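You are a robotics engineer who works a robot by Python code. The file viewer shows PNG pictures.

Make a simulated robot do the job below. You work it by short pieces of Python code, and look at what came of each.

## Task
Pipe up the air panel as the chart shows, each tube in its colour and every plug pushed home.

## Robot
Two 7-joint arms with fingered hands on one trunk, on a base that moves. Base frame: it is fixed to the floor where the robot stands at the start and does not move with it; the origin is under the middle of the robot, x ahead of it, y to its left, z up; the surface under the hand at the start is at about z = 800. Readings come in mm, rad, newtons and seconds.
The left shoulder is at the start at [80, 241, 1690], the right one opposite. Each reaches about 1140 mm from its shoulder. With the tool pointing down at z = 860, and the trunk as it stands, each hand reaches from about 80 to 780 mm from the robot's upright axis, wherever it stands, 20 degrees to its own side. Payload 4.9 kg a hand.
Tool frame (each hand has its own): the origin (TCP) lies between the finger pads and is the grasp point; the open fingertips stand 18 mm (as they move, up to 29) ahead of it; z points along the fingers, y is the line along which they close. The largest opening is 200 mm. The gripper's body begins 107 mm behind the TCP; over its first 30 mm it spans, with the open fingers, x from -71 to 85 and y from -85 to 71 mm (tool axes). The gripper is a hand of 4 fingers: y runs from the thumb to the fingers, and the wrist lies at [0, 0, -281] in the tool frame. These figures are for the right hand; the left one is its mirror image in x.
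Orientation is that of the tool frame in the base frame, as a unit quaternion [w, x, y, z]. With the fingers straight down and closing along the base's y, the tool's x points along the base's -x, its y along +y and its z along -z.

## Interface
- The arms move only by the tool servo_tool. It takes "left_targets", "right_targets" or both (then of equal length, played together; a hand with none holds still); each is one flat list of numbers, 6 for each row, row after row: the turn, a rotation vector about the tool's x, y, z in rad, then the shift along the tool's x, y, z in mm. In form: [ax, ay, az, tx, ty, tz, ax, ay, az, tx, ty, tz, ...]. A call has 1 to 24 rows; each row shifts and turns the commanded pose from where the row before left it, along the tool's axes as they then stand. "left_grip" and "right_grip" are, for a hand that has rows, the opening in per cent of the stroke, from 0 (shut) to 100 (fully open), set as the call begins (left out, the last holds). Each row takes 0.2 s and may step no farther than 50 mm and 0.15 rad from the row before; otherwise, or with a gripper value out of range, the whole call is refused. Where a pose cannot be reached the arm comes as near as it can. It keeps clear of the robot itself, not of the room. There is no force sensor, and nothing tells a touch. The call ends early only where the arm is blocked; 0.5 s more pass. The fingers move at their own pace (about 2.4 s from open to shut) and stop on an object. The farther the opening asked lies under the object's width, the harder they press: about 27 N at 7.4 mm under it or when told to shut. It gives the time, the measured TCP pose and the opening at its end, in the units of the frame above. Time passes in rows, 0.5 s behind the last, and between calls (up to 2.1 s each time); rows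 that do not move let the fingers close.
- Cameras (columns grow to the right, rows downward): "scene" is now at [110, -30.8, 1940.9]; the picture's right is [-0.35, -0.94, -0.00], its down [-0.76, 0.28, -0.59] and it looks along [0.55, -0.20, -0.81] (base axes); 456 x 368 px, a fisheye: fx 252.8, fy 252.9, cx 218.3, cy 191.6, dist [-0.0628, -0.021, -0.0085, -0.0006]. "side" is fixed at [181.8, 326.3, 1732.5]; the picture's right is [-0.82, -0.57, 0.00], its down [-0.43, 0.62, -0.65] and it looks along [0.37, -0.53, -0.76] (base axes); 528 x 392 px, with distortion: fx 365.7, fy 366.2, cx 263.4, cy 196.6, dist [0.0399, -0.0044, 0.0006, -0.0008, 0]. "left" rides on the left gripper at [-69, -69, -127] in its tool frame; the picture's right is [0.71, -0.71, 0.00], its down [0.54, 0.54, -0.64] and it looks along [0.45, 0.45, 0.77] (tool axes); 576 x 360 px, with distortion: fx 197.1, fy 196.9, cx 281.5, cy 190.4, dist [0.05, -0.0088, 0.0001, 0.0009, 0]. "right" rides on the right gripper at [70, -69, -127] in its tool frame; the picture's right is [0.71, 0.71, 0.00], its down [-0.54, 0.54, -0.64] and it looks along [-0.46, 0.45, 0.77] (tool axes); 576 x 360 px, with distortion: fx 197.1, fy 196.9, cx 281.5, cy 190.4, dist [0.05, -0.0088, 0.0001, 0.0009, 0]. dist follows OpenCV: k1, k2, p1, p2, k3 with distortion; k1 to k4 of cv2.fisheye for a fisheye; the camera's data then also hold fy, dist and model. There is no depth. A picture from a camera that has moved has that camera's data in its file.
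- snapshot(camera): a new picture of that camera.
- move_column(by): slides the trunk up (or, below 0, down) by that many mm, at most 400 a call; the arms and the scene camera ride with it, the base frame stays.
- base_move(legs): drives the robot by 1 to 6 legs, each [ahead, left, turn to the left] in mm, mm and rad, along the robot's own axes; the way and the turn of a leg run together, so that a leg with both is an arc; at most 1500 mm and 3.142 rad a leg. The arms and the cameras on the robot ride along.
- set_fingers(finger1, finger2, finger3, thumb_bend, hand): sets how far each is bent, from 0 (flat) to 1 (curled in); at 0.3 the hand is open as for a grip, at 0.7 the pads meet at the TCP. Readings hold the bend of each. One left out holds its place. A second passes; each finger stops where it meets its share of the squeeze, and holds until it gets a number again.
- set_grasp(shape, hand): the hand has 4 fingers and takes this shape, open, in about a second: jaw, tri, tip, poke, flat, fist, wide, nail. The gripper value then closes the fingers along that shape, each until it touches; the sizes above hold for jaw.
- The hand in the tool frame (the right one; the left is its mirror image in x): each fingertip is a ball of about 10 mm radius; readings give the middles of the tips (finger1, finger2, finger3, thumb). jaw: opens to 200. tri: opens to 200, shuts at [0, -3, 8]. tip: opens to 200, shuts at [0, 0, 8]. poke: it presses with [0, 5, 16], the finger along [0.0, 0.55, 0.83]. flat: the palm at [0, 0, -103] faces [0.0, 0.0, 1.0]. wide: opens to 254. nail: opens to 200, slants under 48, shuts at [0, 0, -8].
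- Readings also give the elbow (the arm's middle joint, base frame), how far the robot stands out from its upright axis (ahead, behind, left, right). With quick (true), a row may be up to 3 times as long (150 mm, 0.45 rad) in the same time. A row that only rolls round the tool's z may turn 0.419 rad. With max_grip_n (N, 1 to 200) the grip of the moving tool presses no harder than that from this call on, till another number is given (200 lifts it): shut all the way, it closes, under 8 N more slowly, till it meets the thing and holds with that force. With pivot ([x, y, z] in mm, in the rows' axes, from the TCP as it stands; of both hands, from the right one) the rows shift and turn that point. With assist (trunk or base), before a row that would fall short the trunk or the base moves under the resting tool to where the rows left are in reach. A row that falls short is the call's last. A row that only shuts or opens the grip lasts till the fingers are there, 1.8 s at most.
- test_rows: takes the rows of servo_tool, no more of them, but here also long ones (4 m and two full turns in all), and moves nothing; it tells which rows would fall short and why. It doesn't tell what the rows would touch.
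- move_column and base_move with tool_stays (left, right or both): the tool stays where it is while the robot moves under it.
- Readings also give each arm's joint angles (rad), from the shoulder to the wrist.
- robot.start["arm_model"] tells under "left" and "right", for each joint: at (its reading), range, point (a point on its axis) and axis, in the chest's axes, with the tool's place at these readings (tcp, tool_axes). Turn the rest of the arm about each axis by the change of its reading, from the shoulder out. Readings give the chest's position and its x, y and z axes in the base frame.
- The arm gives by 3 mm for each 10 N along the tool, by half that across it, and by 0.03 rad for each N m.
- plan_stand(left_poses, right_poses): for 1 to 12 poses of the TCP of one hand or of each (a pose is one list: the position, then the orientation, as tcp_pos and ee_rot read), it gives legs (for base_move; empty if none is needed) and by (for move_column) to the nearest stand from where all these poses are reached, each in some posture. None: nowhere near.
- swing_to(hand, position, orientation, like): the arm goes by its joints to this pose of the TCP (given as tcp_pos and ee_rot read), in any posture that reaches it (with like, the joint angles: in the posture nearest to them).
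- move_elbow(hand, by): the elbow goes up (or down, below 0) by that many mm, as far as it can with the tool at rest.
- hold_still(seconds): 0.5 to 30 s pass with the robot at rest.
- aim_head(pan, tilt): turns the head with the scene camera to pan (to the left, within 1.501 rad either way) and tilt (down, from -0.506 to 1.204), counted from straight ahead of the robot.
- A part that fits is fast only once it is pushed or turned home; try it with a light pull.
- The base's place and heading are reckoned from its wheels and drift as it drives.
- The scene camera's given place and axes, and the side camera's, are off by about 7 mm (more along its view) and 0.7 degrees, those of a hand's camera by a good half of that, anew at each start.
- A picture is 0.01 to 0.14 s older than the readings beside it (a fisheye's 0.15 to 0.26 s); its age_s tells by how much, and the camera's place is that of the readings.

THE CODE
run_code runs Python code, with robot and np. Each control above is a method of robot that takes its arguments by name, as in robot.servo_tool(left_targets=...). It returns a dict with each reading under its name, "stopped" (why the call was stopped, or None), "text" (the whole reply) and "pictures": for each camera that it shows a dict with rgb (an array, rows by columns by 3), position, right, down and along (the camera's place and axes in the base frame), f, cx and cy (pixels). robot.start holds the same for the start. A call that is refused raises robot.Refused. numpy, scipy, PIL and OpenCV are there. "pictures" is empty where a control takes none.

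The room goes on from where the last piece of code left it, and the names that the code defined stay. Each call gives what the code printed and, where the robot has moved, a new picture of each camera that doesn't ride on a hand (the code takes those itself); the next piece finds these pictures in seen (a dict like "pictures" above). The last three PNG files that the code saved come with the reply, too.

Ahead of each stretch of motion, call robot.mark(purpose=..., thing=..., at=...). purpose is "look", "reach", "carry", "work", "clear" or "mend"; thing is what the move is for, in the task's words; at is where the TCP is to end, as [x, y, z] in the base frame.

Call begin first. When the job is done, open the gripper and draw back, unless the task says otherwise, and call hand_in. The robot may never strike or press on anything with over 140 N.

Request:
begin()

```text
The code runs in /workdir/runs/start0.
time: 0.0
left_tcp_pos: [587.1, -2.7, 1058.9]
left_ee_rot: [-0.002, 0.001, 1.0, 0.001]
left_gripper_width: 199.9
left_shape: jaw
left_bend: [0.3, 0.3, 0.3, 0.3]
left_fingertips: [[-109.9, 0.1, 8.4], [-0.3, 110.0, 8.1], [110.0, -0.5, 8.0], [-0.3, -109.8, 7.7]]
left_joint angles: [-0.463, 0.25, 0.016, 1.604, -0.003, -1.85, 2.016]
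left_elbow: [215.7, 175.2, 1264.8]
right_tcp_pos: [534.4, -614.2, 1135.7]
right_ee_rot: [0.0, 0.0, 1.0, 0.001]
right_gripper_width: 200.0
right_shape: jaw
right_bend: [0.3, 0.3, 0.3, 0.3]
right_fingertips: [[108.2, 0.1, 8.2], [-0.4, 109.5, 8.2], [-108.3, 0.0, 7.2], [-0.5, -110.5, 7.9]]
right_joint angles: [0.805, 0.349, -0.148, 1.658, 0.056, -2.0, -2.213]
right_elbow: [214.4, -375.7, 1283.2]
trunk travel left (down, up): [-708.0, 132.0]
robot x, y, heading: [-2.3, 1.6, -0.003]
stands out: [708.0, 300.0, 342.0, 735.0]
chest position: [6.8, -3.9, 1689.2]
chest axes: [[1.0, 0.0, -0.0035], [0.0, 1.0, 0.0019], [0.0035, -0.0019, 1.0]]
head pan, tilt: [-0.353, 0.939]
at 0 s; pictures: scene, side
```

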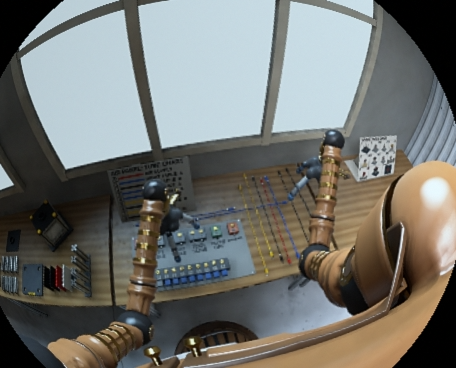

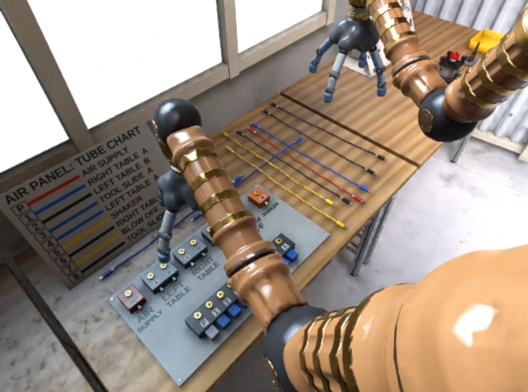

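```python
from PIL import Image
import cv2, json
def save(p,name,scale=2,crop=None):
    im=p['rgb']
    if crop: im=im[crop[1]:crop[3],crop[0]:crop[2]]
    im=cv2.resize(im,None,fx=scale,fy=scale,interpolation=cv2.INTER_CUBIC)
    Image.fromarray(im).save(name)
print(robot.start.keys())
print(robot.start['arm_model'])
P={}
for c in ['left','right','side','scene']:
    r=robot.snapshot(camera=c)
    P[c]=r['pictures'][c]
    print(c,{k:v for k,v in P[c].items() if k!='rgb'})
save(P['left'],'l.png',2.5);save(P['right'],'r.png',2.5);save(P['side'],'s.png',3)
```

```text
dict_keys(['stopped', 'text', 'time', 'left_tcp_pos', 'left_ee_rot', 'left_gripper_width', 'left_shape', 'left_bend', 'left_fingertips', 'left_joint angles', 'left_elbow', 'right_tcp_pos', 'right_ee_rot', 'right_gripper_width', 'right_shape', 'right_bend', 'right_fingertips', 'right_joint angles', 'right_elbow', 'trunk travel left (down, up)', 'robot x, y, heading', 'stands out', 'chest position', 'chest axes', 'head pan, tilt', 'pictures', 'arm_model'])
{'left': {'at': [-0.46181, 0.24871, 0.01588, 1.60396, -0.00419, -1.85005, 2.01551], 'range': [[-1.8675, 1.8675], [-1.15192, 2.16421], [-2.56563, 2.56563], [0.03491, 2.56563], [-2.86234, 2.86234], [-2.00713, 2.00713], [-3.00197, 3.00197]], 'point': [[73.8, 244.4, 110.2], [74.2, 244.2, -0.1], [104.2, 229.2, -130.0], [210.4, 177.0, -422.7], [335.2, 117.3, -425.2], [578.3, 1.3, -346.0], [578.7, 1.1, -416.0]], 'axis': [[-0.0035, 0.0019, 1.0], [-0.4455, -0.8953, 0.0002], [-0.2237, 0.1115, 0.9682], [-0.4316, -0.902, 0.0042], [-0.866, 0.4131, -0.2819], [-0.4306, -0.9026, 0.0001], [-0.0059, 0.0029, 1.0]], 'slides': [False, False, False, False, False, False, False], 'tcp': [580.0, 0.5, -626.8], 'tool_axes': [[-1.0, 0.0004, -0.0059], [0.0004, 1.0, -0.0029], [0.0059,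 -0.0029, -1.0]]}, 'right': {'at': [0.80529, 0.34837, -0.14853, 1.65859, 0.05637, -2.00015, -2.21273], 'range': [[-1.8675, 1.8675], [-1.15192, 2.16421], [-2.56563, 2.56563], [0.03491, 2.56563], [-2.86234, 2.86234], [-2.00713, 2.00713], [-3.00197, 3.00197]], 'point': [[73.8, -237.5, 111.2], [74.2, -237.7, 0.9], [106.3, -271.0, -125.1], [212.4, -372.0, -404.8], [320.9, -456.1, -386.4], [524.6, -608.6, -267.9], [525.0, -608.8, -337.9]], 'axis': [[0.0035, -0.0019, -1.0], [-0.721, -0.6929, -0.0012], [0.2398, -0.2479, -0.9386], [-0.6169, -0.7854, 0.0499], [0.7257, -0.5432, 0.4223], [-0.5988, -0.8009, -0.0012], [0.0059, -0.003, -1.0]], 'slides': [False, False, False, False, False, False, False], 'tcp': [526.3, -609.4, -548.6], 'tool_axes': [[-1.0, 0.0, -0.0059], [0.0, 1.0, -0.003], [0.0059, -0.003, -1.0]]}}
left {'position': array([ 656.2,  -73.2, 1184.7]), 'right': array([-7.080e-01, -7.062e-01,  2.000e-04]), 'down': array([-0.5401,  0.5417,  0.6441]), 'along': array([-0.455 ,  0.4559, -0.7649]), 'f': 197.1, 'cx': 281.5, 'cy': 190.4, 'fy': 196.9, 'dist': array([ 0.05  , -0.0088,  0.0001,  0.0009,  0.    ]), 'model': 'radial', 'age_s': 0.027}
right {'position': array([ 465. , -684.9, 1261.7]), 'right': array([-0.7068,  0.7074,  0.0018]), 'down': array([0.5424, 0.5403, 0.6433]), 'along': array([ 0.4542,  0.4557, -0.7656]), 'f': 197.1, 'cx': 281.5, 'cy': 190.4, 'fy': 196.9, 'dist': array([ 0.05  , -0.0088,  0.0001,  0.0009,  0.    ]), 'model': 'radial', 'age_s': 0.014}
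side {'position': array([ 181.8,  326.3, 1732.5]), 'right': array([-0.8219, -0.5696,  0.    ]), 'down': array([-0.4325,  0.6241, -0.6508]), 'along': array([ 0.3707, -0.5349, -0.7593]), 'f': 365.7, 'cx': 263.4, 'cy': 196.6, 'fy': 366.2, 'dist': array([ 0.0399, -0.0044,  0.0006, -0.0008,  0.    ]), 'model': 'radial', 'age_s': 0.093}
scene {'position': array([ 110. ,  -30.8, 1940.9]), 'right': array([-3.459e-01, -9.383e-01, -6.000e-04]), 'down': array([-0.7593,  0.2803, -0.5873]), 'along': array([ 0.5512, -0.2027, -0.8094]), 'f': 252.8, 'cx': 218.3, 'cy': 191.6, 'fy': 252.9, 'dist': array([-0.0628, -0.021 , -0.0085, -0.0006]), 'model': 'fisheye', 'age_s': 0.165}
at 0 s; pictures: l.png, r.png, s.png
```

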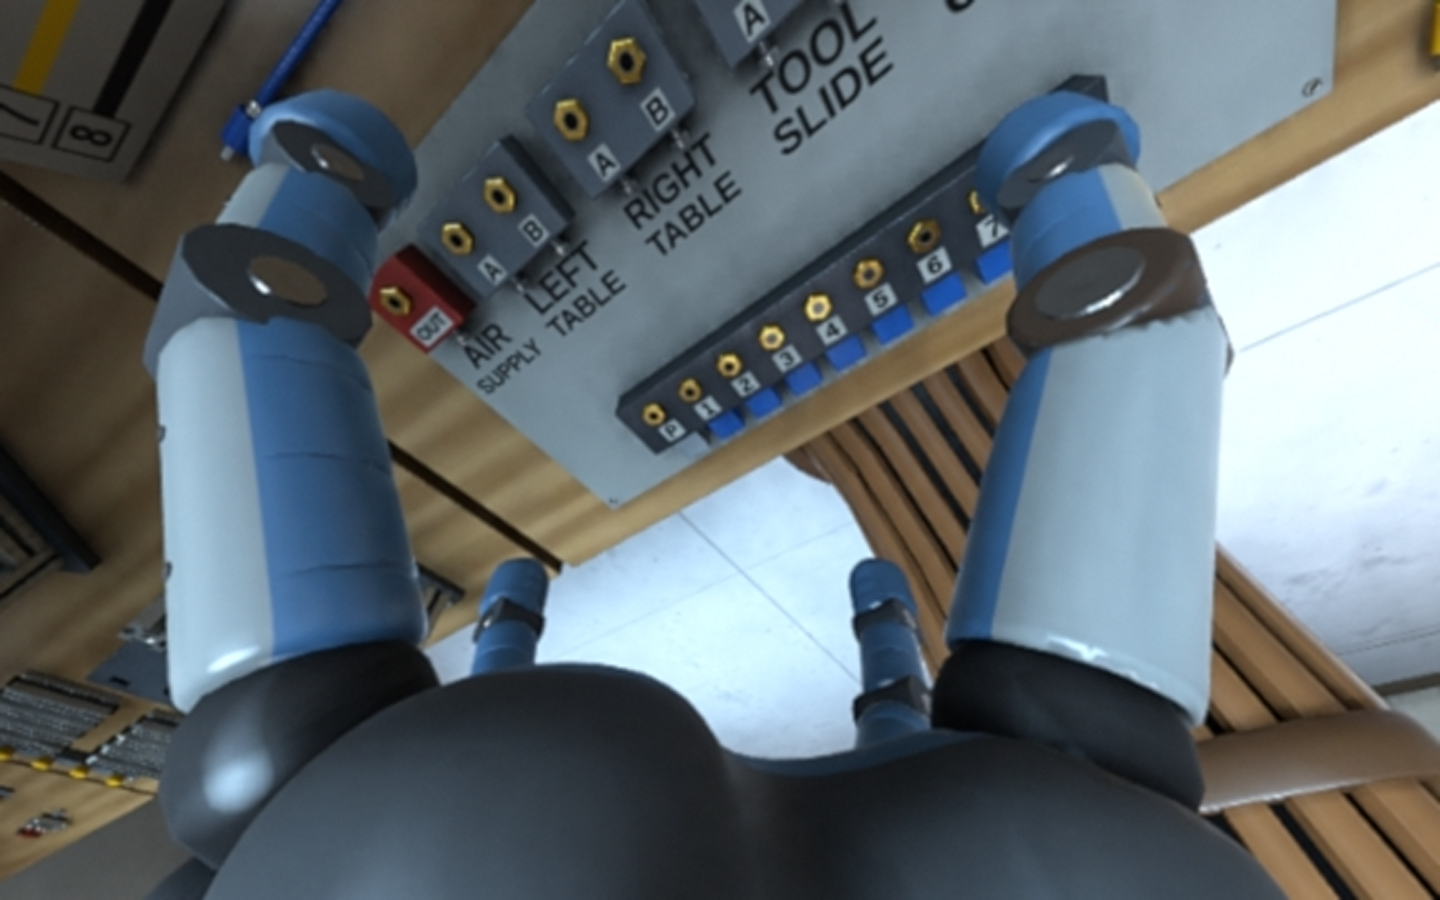

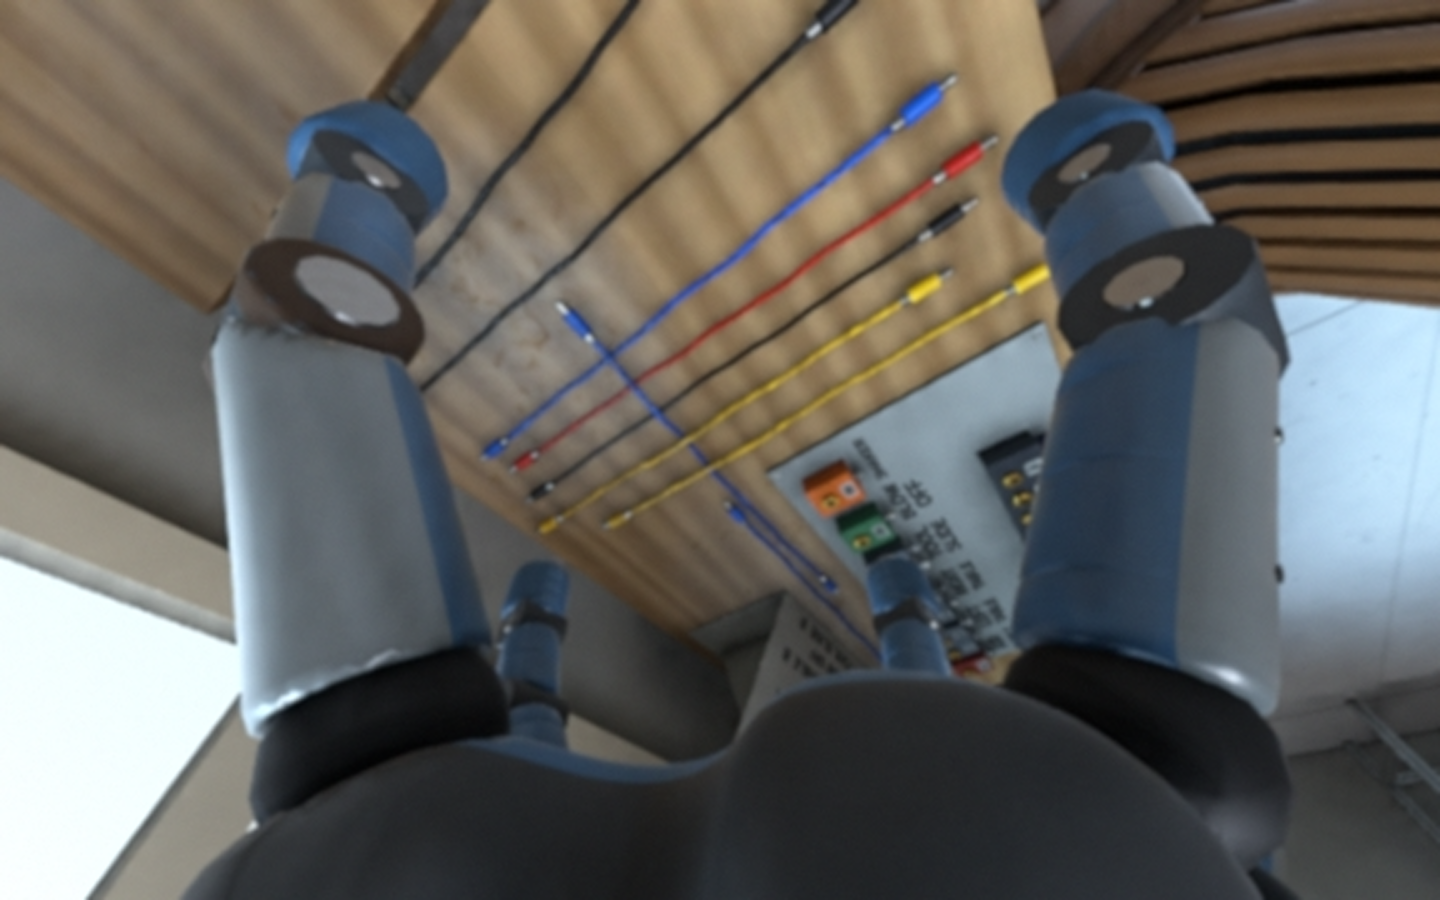

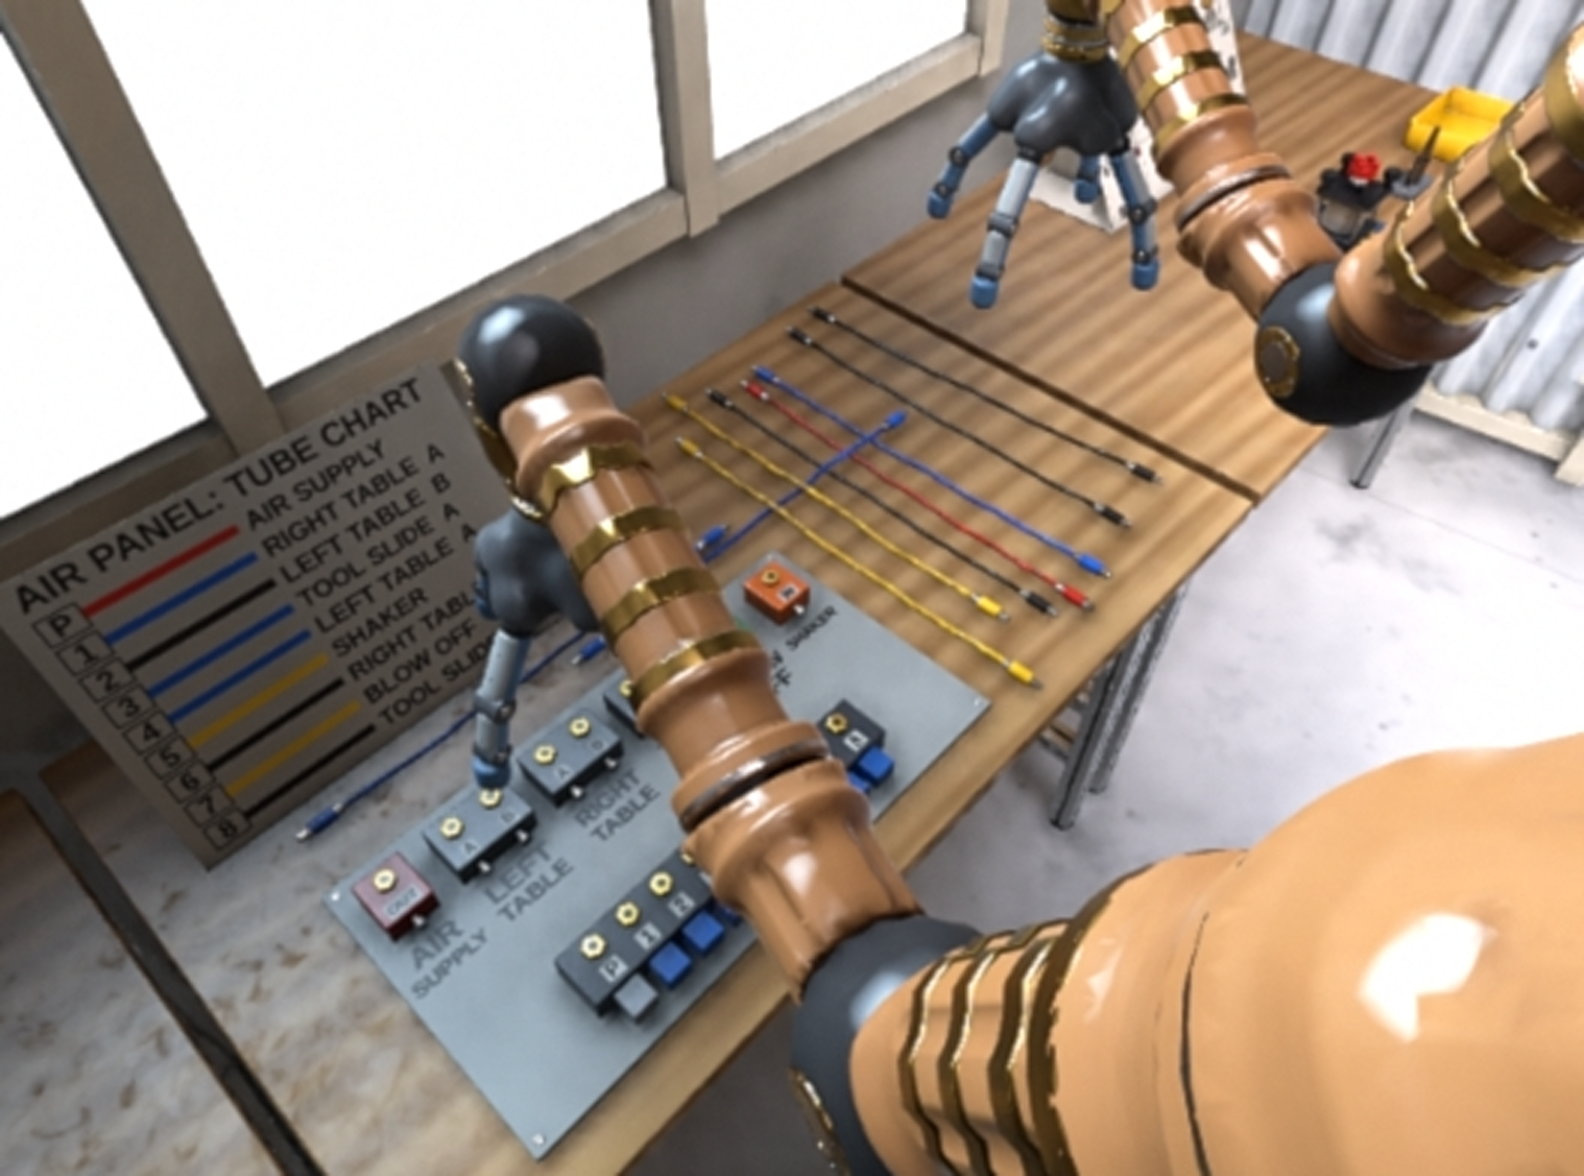

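```python
save(P['scene'],'sc.png',6,crop=(90,130,360,320))
save(P['side'],'s1.png',6,crop=(0,110,200,300))
save(P['side'],'s2.png',6,crop=(200,90,400,250))
```

```text
at 0 s; pictures: sc.png, s1.png, s2.png
```

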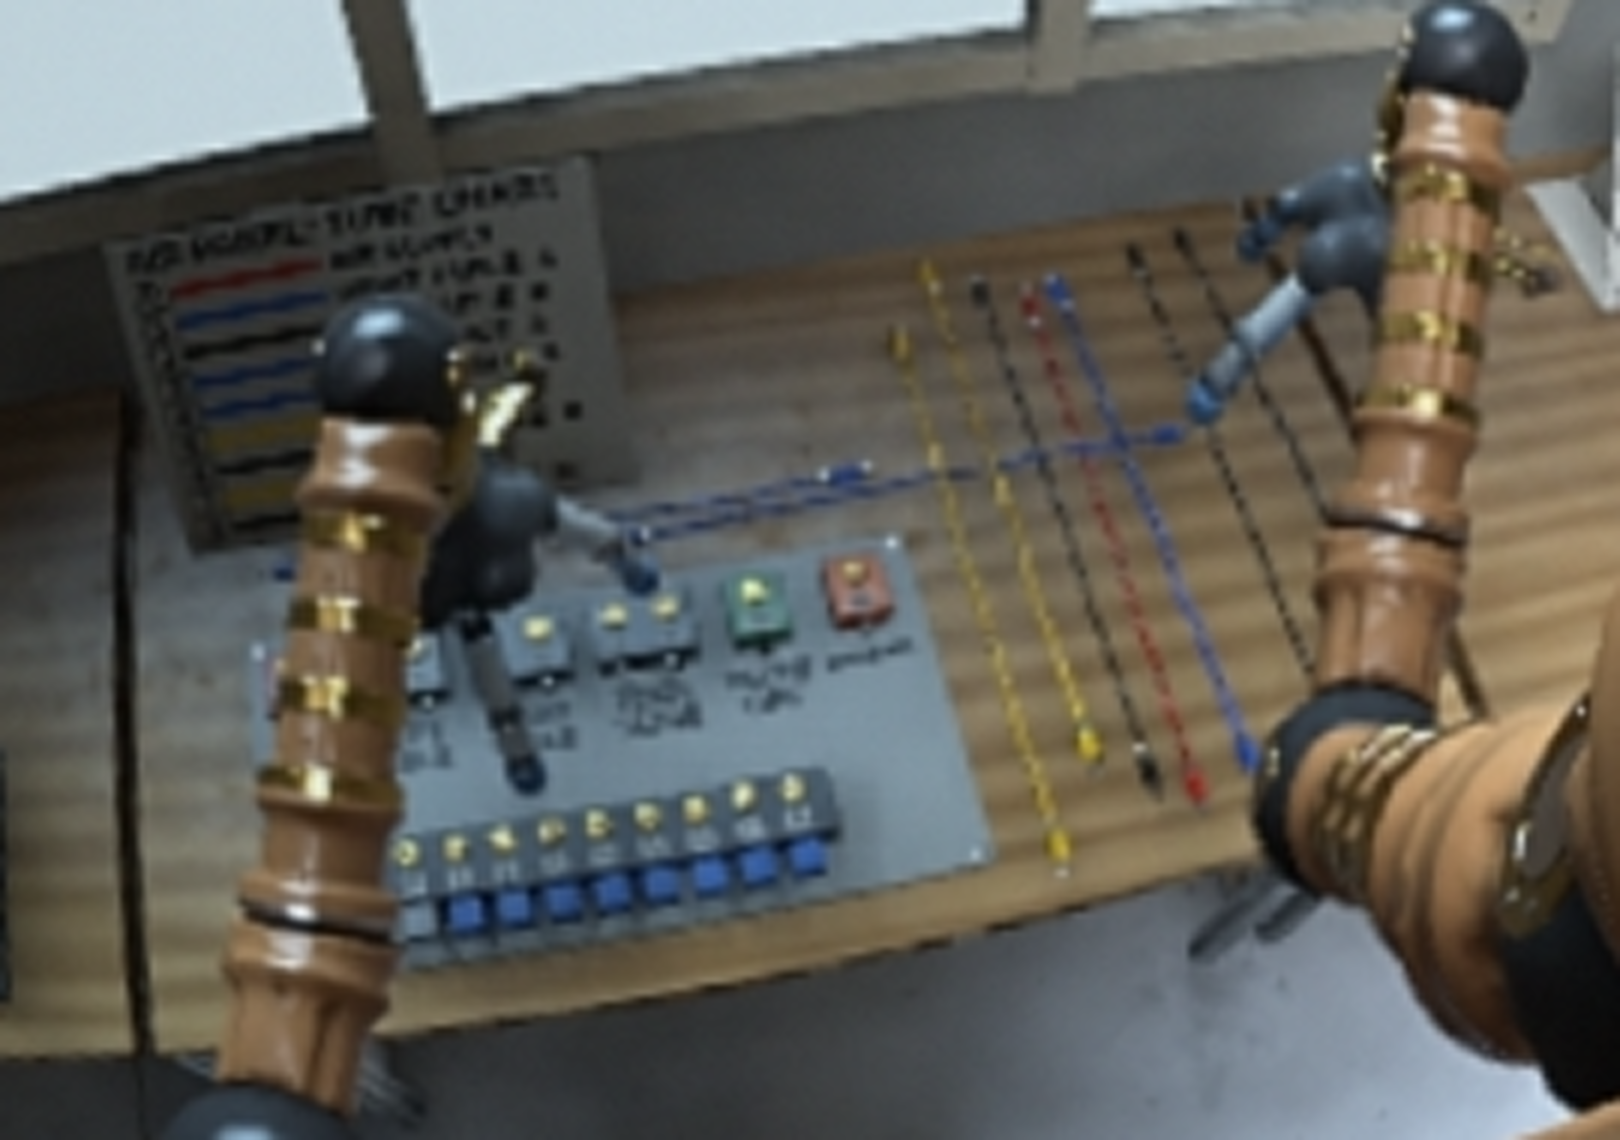

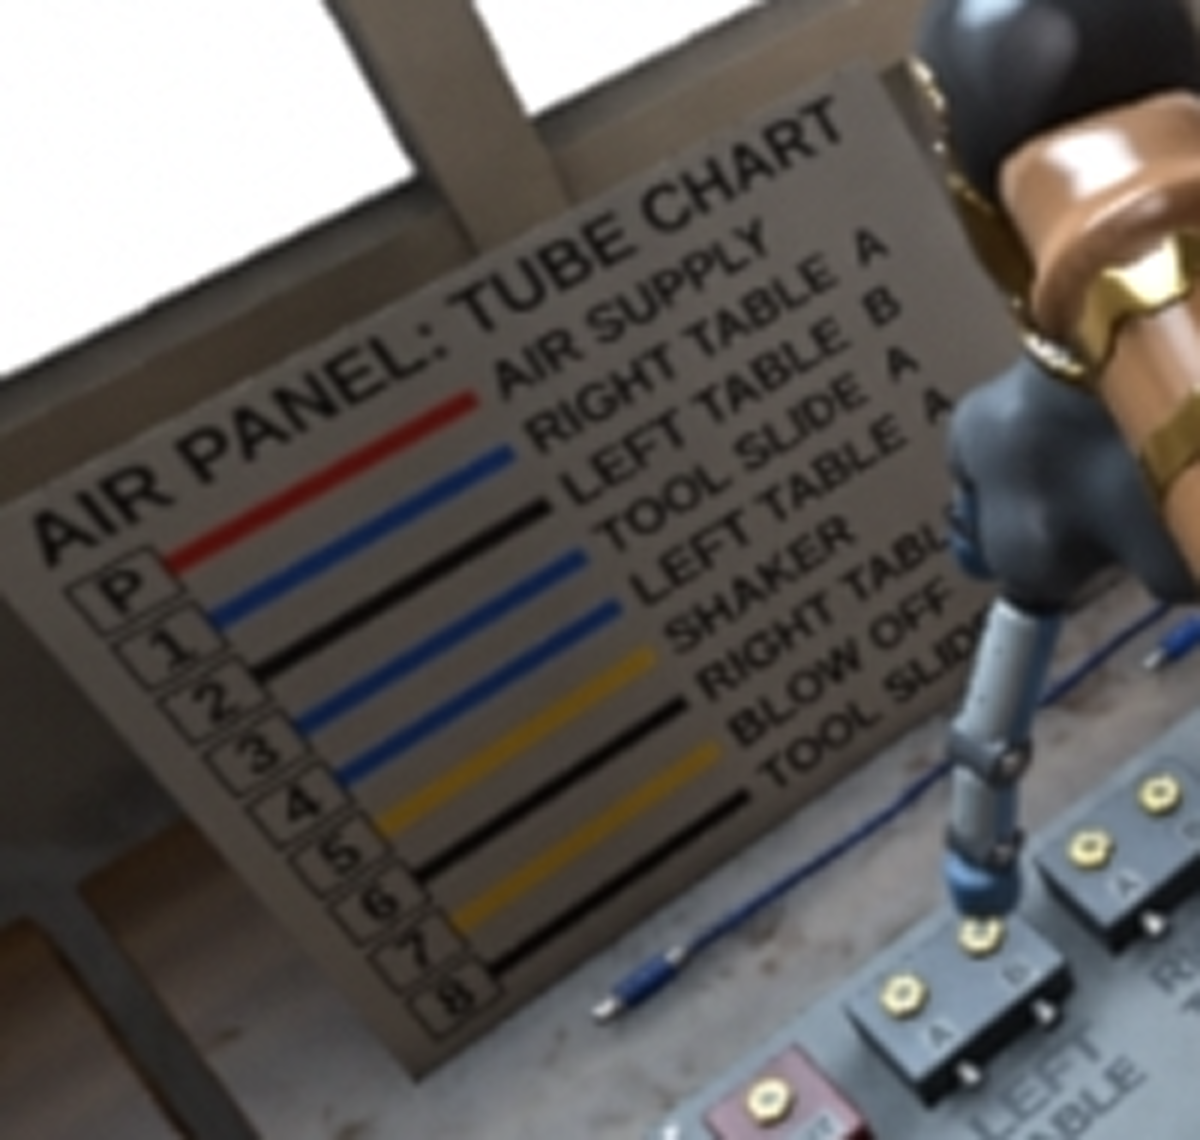

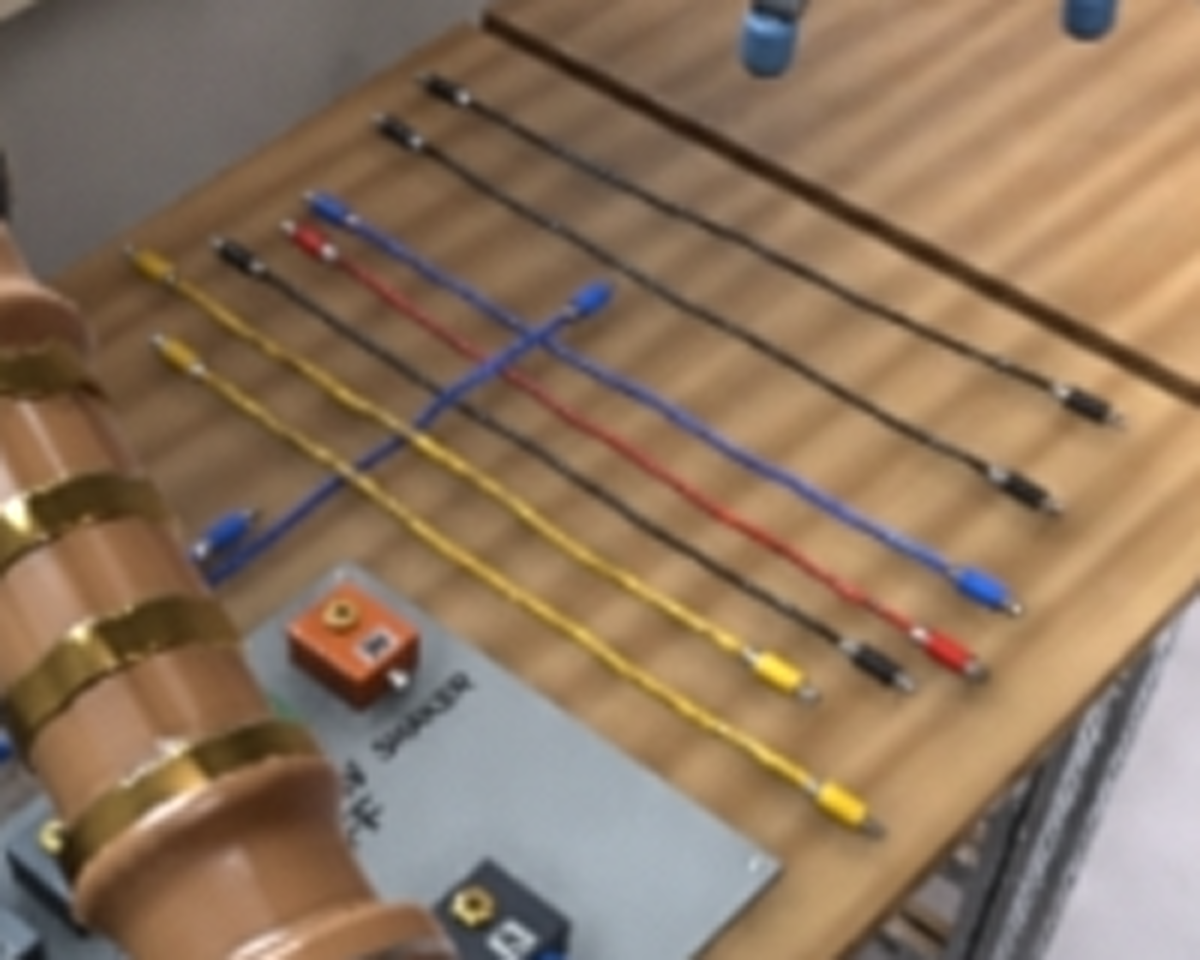

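```python
from scipy.spatial.transform import Rotation as Rot
from scipy.optimize import least_squares
def camR(p):
    R=np.stack([p['right'],p['down'],p['along']],1).astype(float)
    u,s,vt=np.linalg.svd(R); return u@vt
def K(p): return np.array([[p['f'],0,p['cx']],[0,p['fy'],p['cy']],[0,0,1.]])
def proj(p,X):
    X=np.asarray(X,float); sh=X.shape[:-1]
    Xc=(X.reshape(-1,3)-p['position'])@camR(p)
    d=np.array(p['dist'],float)
    if p['model']=='fisheye':
        r=np.hypot(Xc[:,0],Xc[:,1])+1e-12; th=np.arctan2(r,Xc[:,2])
        td=th*(1+d[0]*th**2+d[1]*th**4+d[2]*th**6+d[3]*th**8)
        x=Xc[:,0]/r*td; y=Xc[:,1]/r*td
    else:
        z=np.where(Xc[:,2]>1,Xc[:,2],np.nan)
        a=Xc[:,0]/z;b=Xc[:,1]/z;r2=a*a+b*b
        k=1+d[0]*r2+d[1]*r2*r2+d[4]*r2**3
        x=a*k+2*d[2]*a*b+d[3]*(r2+2*a*a); y=b*k+d[2]*(r2+2*b*b)+2*d[3]*a*b
        x=np.where(r2<4.5,x,np.nan)
    return np.stack([p['f']*x+p['cx'],p['fy']*y+p['cy']],1).reshape(sh+(2,))
def ray(p,uv):
    uv=np.array(uv,float).reshape(-1,1,2)
    if p['model']=='fisheye': n=cv2.fisheye.undistortPoints(uv,K(p),np.array(p['dist'],float))
    else: n=cv2.undistortPointsIter(uv,K(p),np.array(p['dist'],float),None,None,(3,50,1e-9))
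    n=n.reshape(-1,2); d=np.c_[n,np.ones(len(n))]@camR(p).T
    d/=np.linalg.norm(d,axis=1,keepdims=True)
    return d[0] if len(d)==1 else d
def onz(p,uv,z):
    d=ray(p,uv); return p['position']+d*((z-p['position'][2])/d[...,2:3])
def tri(obs):
    A=np.zeros((3,3));b=np.zeros(3)
    for p,uv in obs:
        d=ray(p,uv);M=np.eye(3)-np.outer(d,d);A+=M;b+=M@p['position']
    X=np.linalg.solve(A,b)
    return X,[np.round(proj(p,X)-uv,1) for p,uv in obs]
def ortho(p,z,xr,yr,s=1.5,grid=50):
    xs=np.arange(xr[1],xr[0],-1/s);ys=np.arange(yr[1],yr[0],-1/s)
    Y,X=np.meshgrid(ys,xs)
    uv=proj(p,np.stack([X,Y,np.full_like(X,z)],-1)); uv=np.nan_to_num(uv,nan=-10).astype(np.float32)
    im=cv2.remap(p['rgb'],uv[...,0],uv[...,1],cv2.INTER_CUBIC)
    if grid:
        ov=im.copy()
        for x in np.arange(np.ceil(xr[0]/grid)*grid,xr[1],grid):
            r=int(round((xr[1]-x)*s));cv2.line(ov,(0,r),(im.shape[1],r),(0,255,0),1)
        for y in np.arange(np.ceil(yr[0]/grid)*grid,yr[1],grid):
            c=int(round((yr[1]-y)*s));cv2.line(ov,(c,0),(c,im.shape[0]),(0,255,0),1)
        im=cv2.addWeighted(im,0.75,ov,0.25,0)
        for x in np.arange(np.ceil(xr[0]/grid)*grid,xr[1],grid):
            cv2.putText(im,str(int(x)),(2,int((xr[1]-x)*s)-2),0,0.45,(255,0,255),1)
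        for y in np.arange(np.ceil(yr[0]/grid)*grid,yr[1],grid):
            cv2.putText(im,str(int(y)),(int((yr[1]-y)*s)+2,12),0,0.45,(255,0,255),1)
    return im
def sv(im,n): Image.fromarray(im).save(n)
for c,n in [('side','a.png'),('right','b.png'),('left','c.png')]:
    sv(ortho(P[c],805,(300,950),(-750,350),1.4),n)
P0=dict(P)
```

```text
at 0 s; pictures: a.png, b.png, c.png
```

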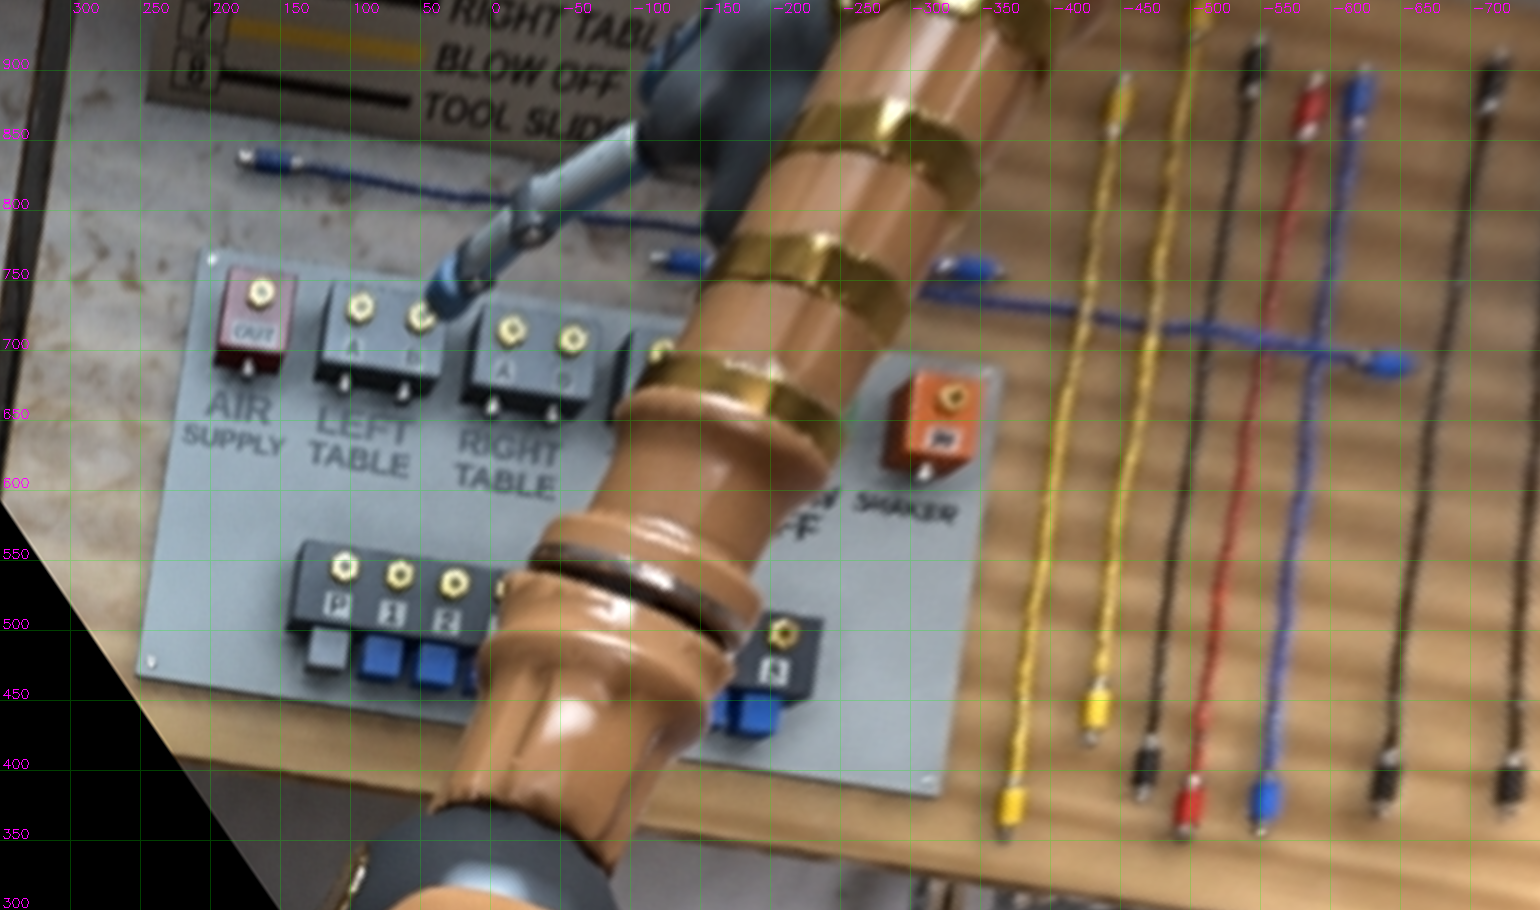

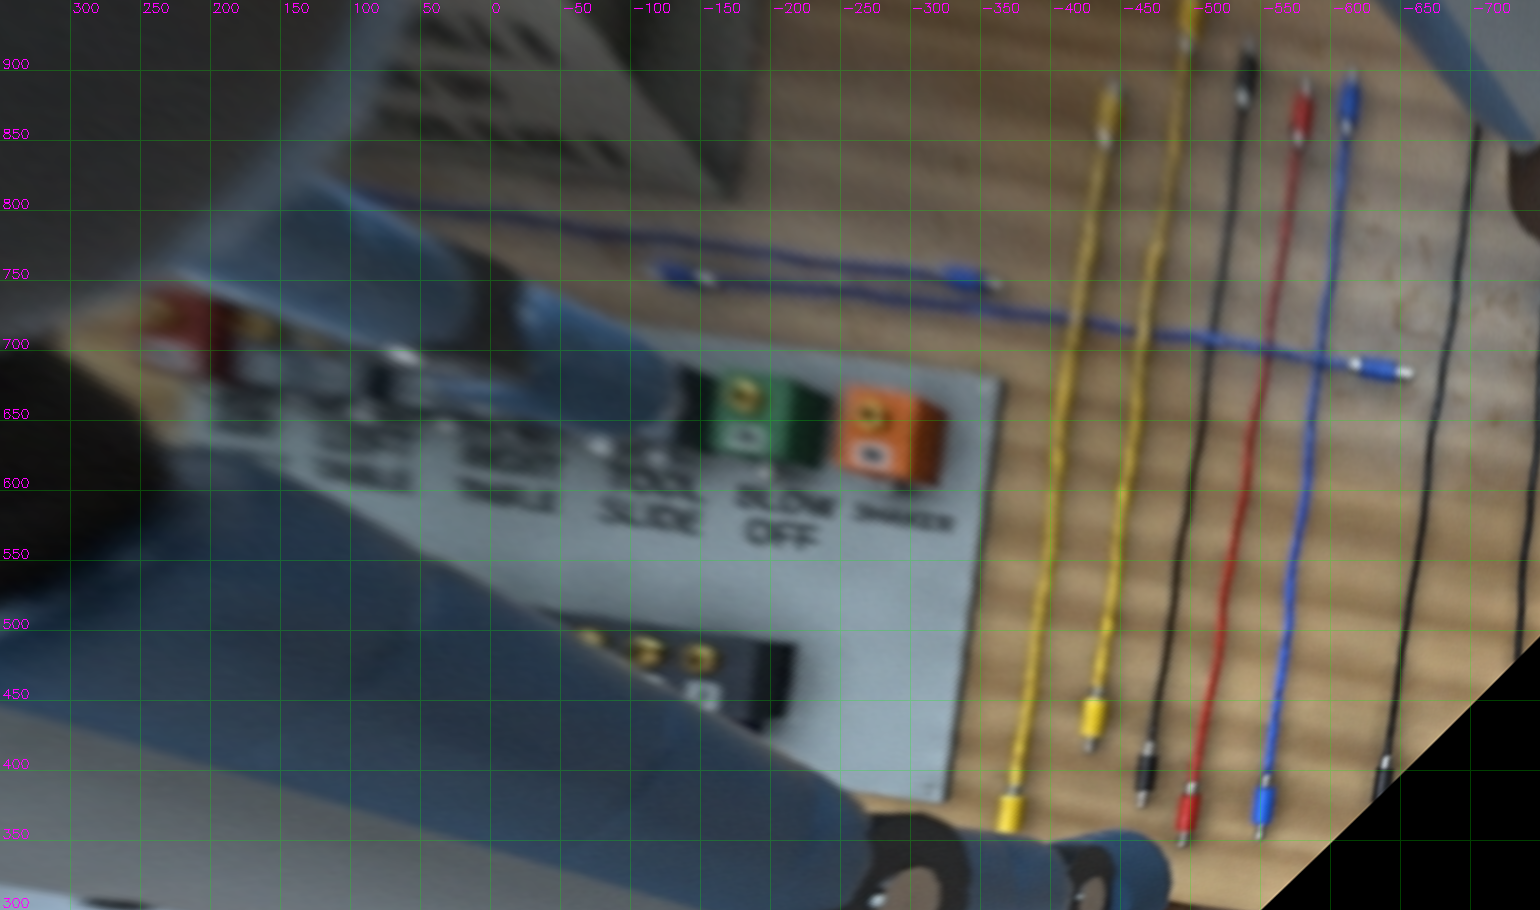

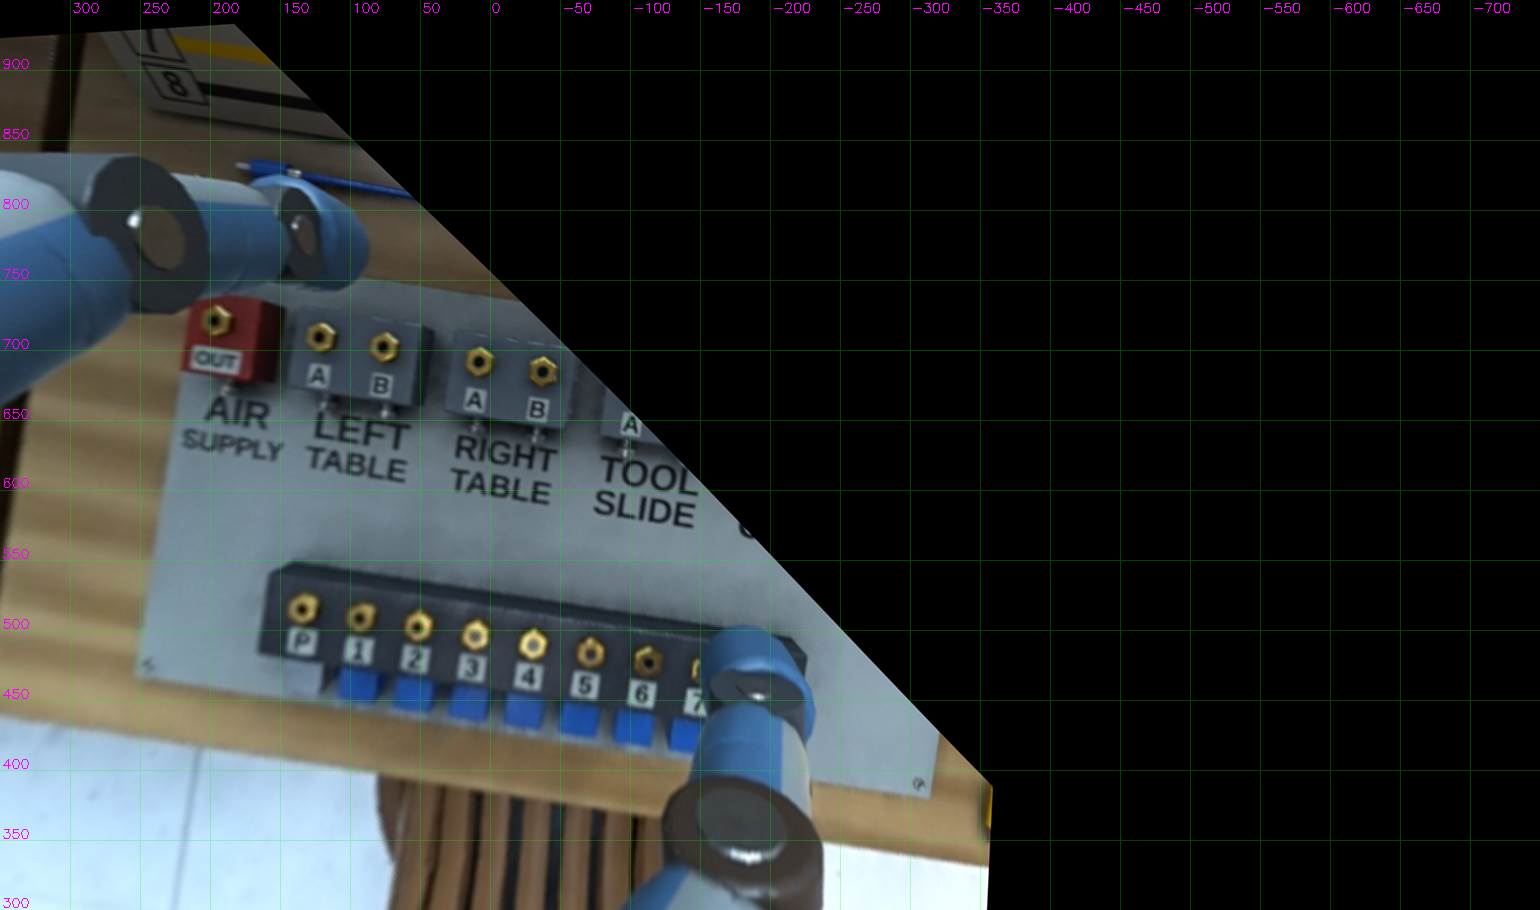

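```python
robot.mark(purpose='reach',thing='tube plug',at=[534,-614,1136])
r=robot.set_fingers(finger1=1.0,finger3=1.0,finger2=0.6,thumb_bend=0.6,hand='right')
print(r['text'])
for c in ['right','side','scene']:
    P[c]=robot.snapshot(camera=c)['pictures'][c]
save(P['right'],'r.png',2);save(P['side'],'s.png',7,crop=(290,0,420,120))
```

```text
time: 2.1
left_tcp_pos: [587.6, -2.4, 1059.1]
left_ee_rot: [-0.002, 0.001, 1.0, 0.001]
left_gripper_width: 199.9
left_shape: jaw
left_bend: [0.3, 0.3, 0.3, 0.3]
left_fingertips: [[-109.9, 0.1, 8.4], [-0.3, 110.0, 8.1], [110.0, -0.5, 8.0], [-0.3, -109.8, 7.7]]
left_joint angles: [-0.461, 0.251, 0.016, 1.602, -0.005, -1.852, 2.014]
left_elbow: [217.4, 172.4, 1265.7]
right_tcp_pos: [532.9, -612.9, 1136.4]
right_ee_rot: [0.0, 0.0, 1.0, 0.001]
right_gripper_width: 26.1
right_shape: fingers
right_bend: [0.67, 0.6, 0.67, 0.6]
right_fingertips: [[22.3, -0.1, 4.9], [-0.1, 34.7, 7.7], [-21.6, -0.2, 4.3], [0.0, -35.0, 7.7]]
right_joint angles: [0.806, 0.346, -0.148, 1.665, 0.056, -2.007, -2.213]
right_elbow: [216.7, -376.5, 1282.4]
trunk travel left (down, up): [-708.0, 132.0]
robot x, y, heading: [-2.3, 1.6, -0.003]
stands out: [709.0, 300.0, 342.0, 706.0]
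chest position: [6.8, -3.9, 1689.2]
chest axes: [[1.0, 0.0, -0.0034], [0.0, 1.0, 0.0019], [0.0034, -0.0019, 1.0]]
head pan, tilt: [-0.353, 0.939]
at 2 s; pictures: scene, side, r.png, s.png
```

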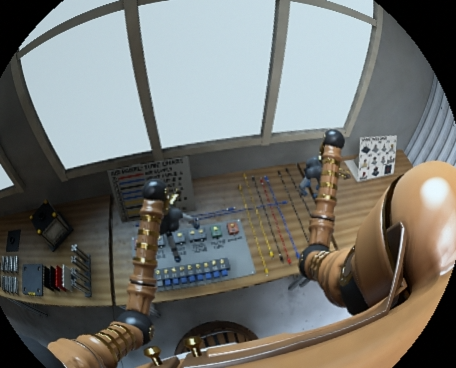

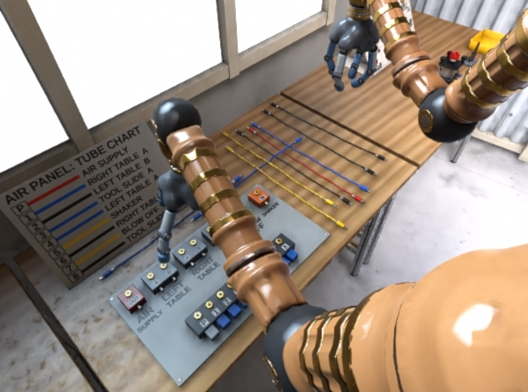

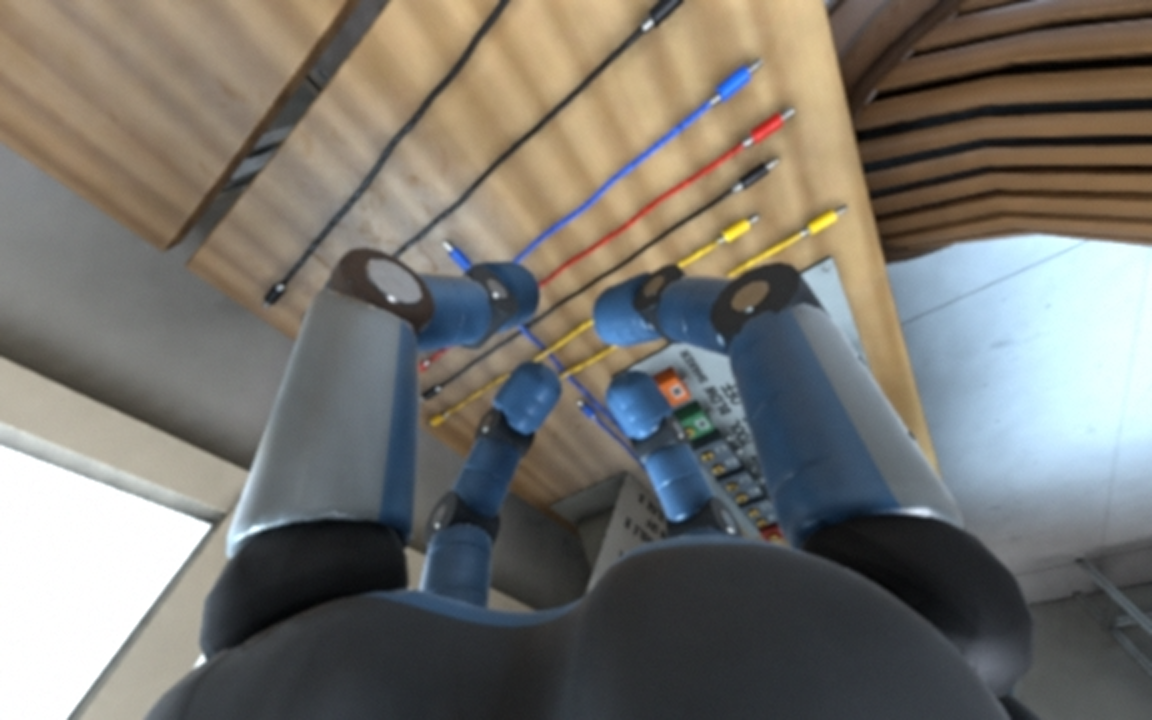

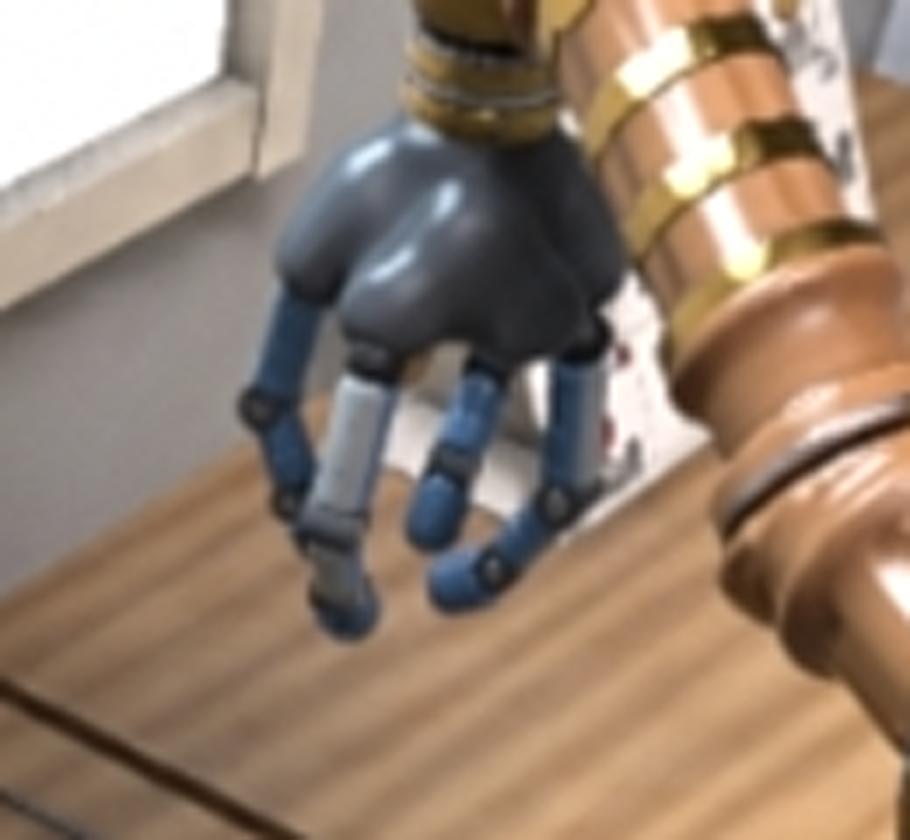

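```python
r=robot.snapshot(camera='right'); print(r['text']); P['right']=r['pictures']['right']
P['side']=robot.snapshot(camera='side')['pictures']['side']
save(P['right'],'r.png',2);save(P['side'],'s.png',7,crop=(290,0,420,120))
```

```text
taken
at 2 s; pictures: r.png, s.png
```

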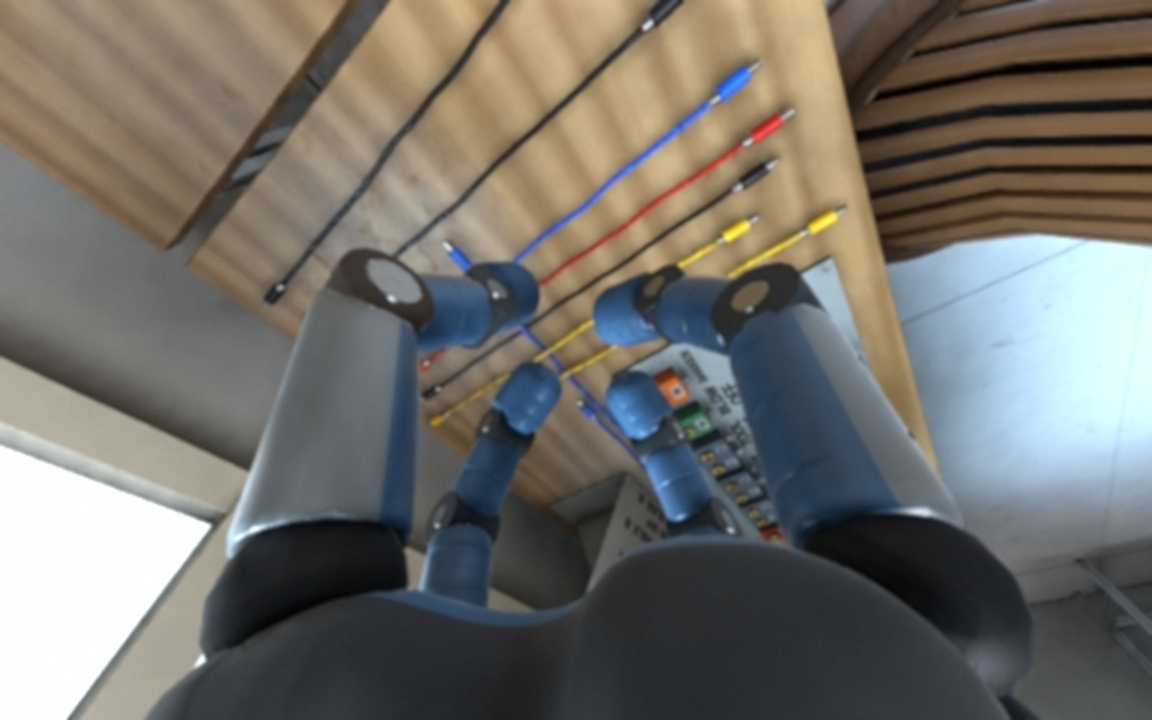

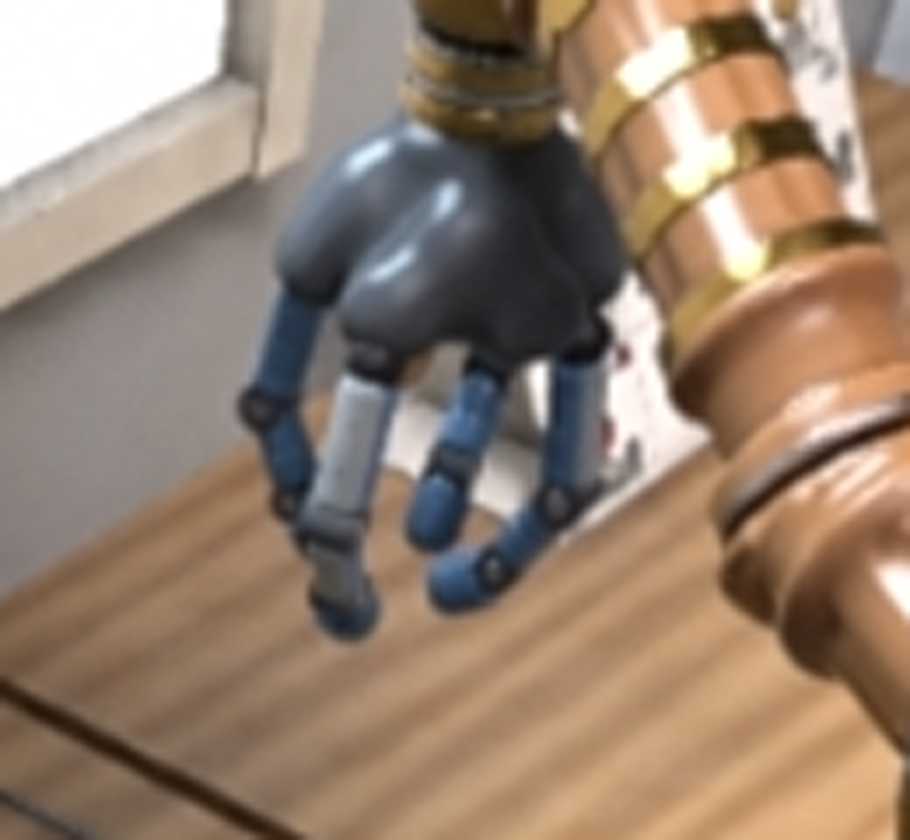

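```python
r=robot.hold_still(seconds=0.5)
print(r['time'],r['right_bend'],r['right_fingertips'],r['right_gripper_width'])
```

```text
2.6 [0.75, 0.6, 0.75, 0.6] [[6.4, 0.0, -5.8], [-0.1, 34.7, 7.7], [-7.2, -0.1, -4.7], [0.0, -35.0, 7.7]] 22.7
at 3 s; pictures: scene, side
```

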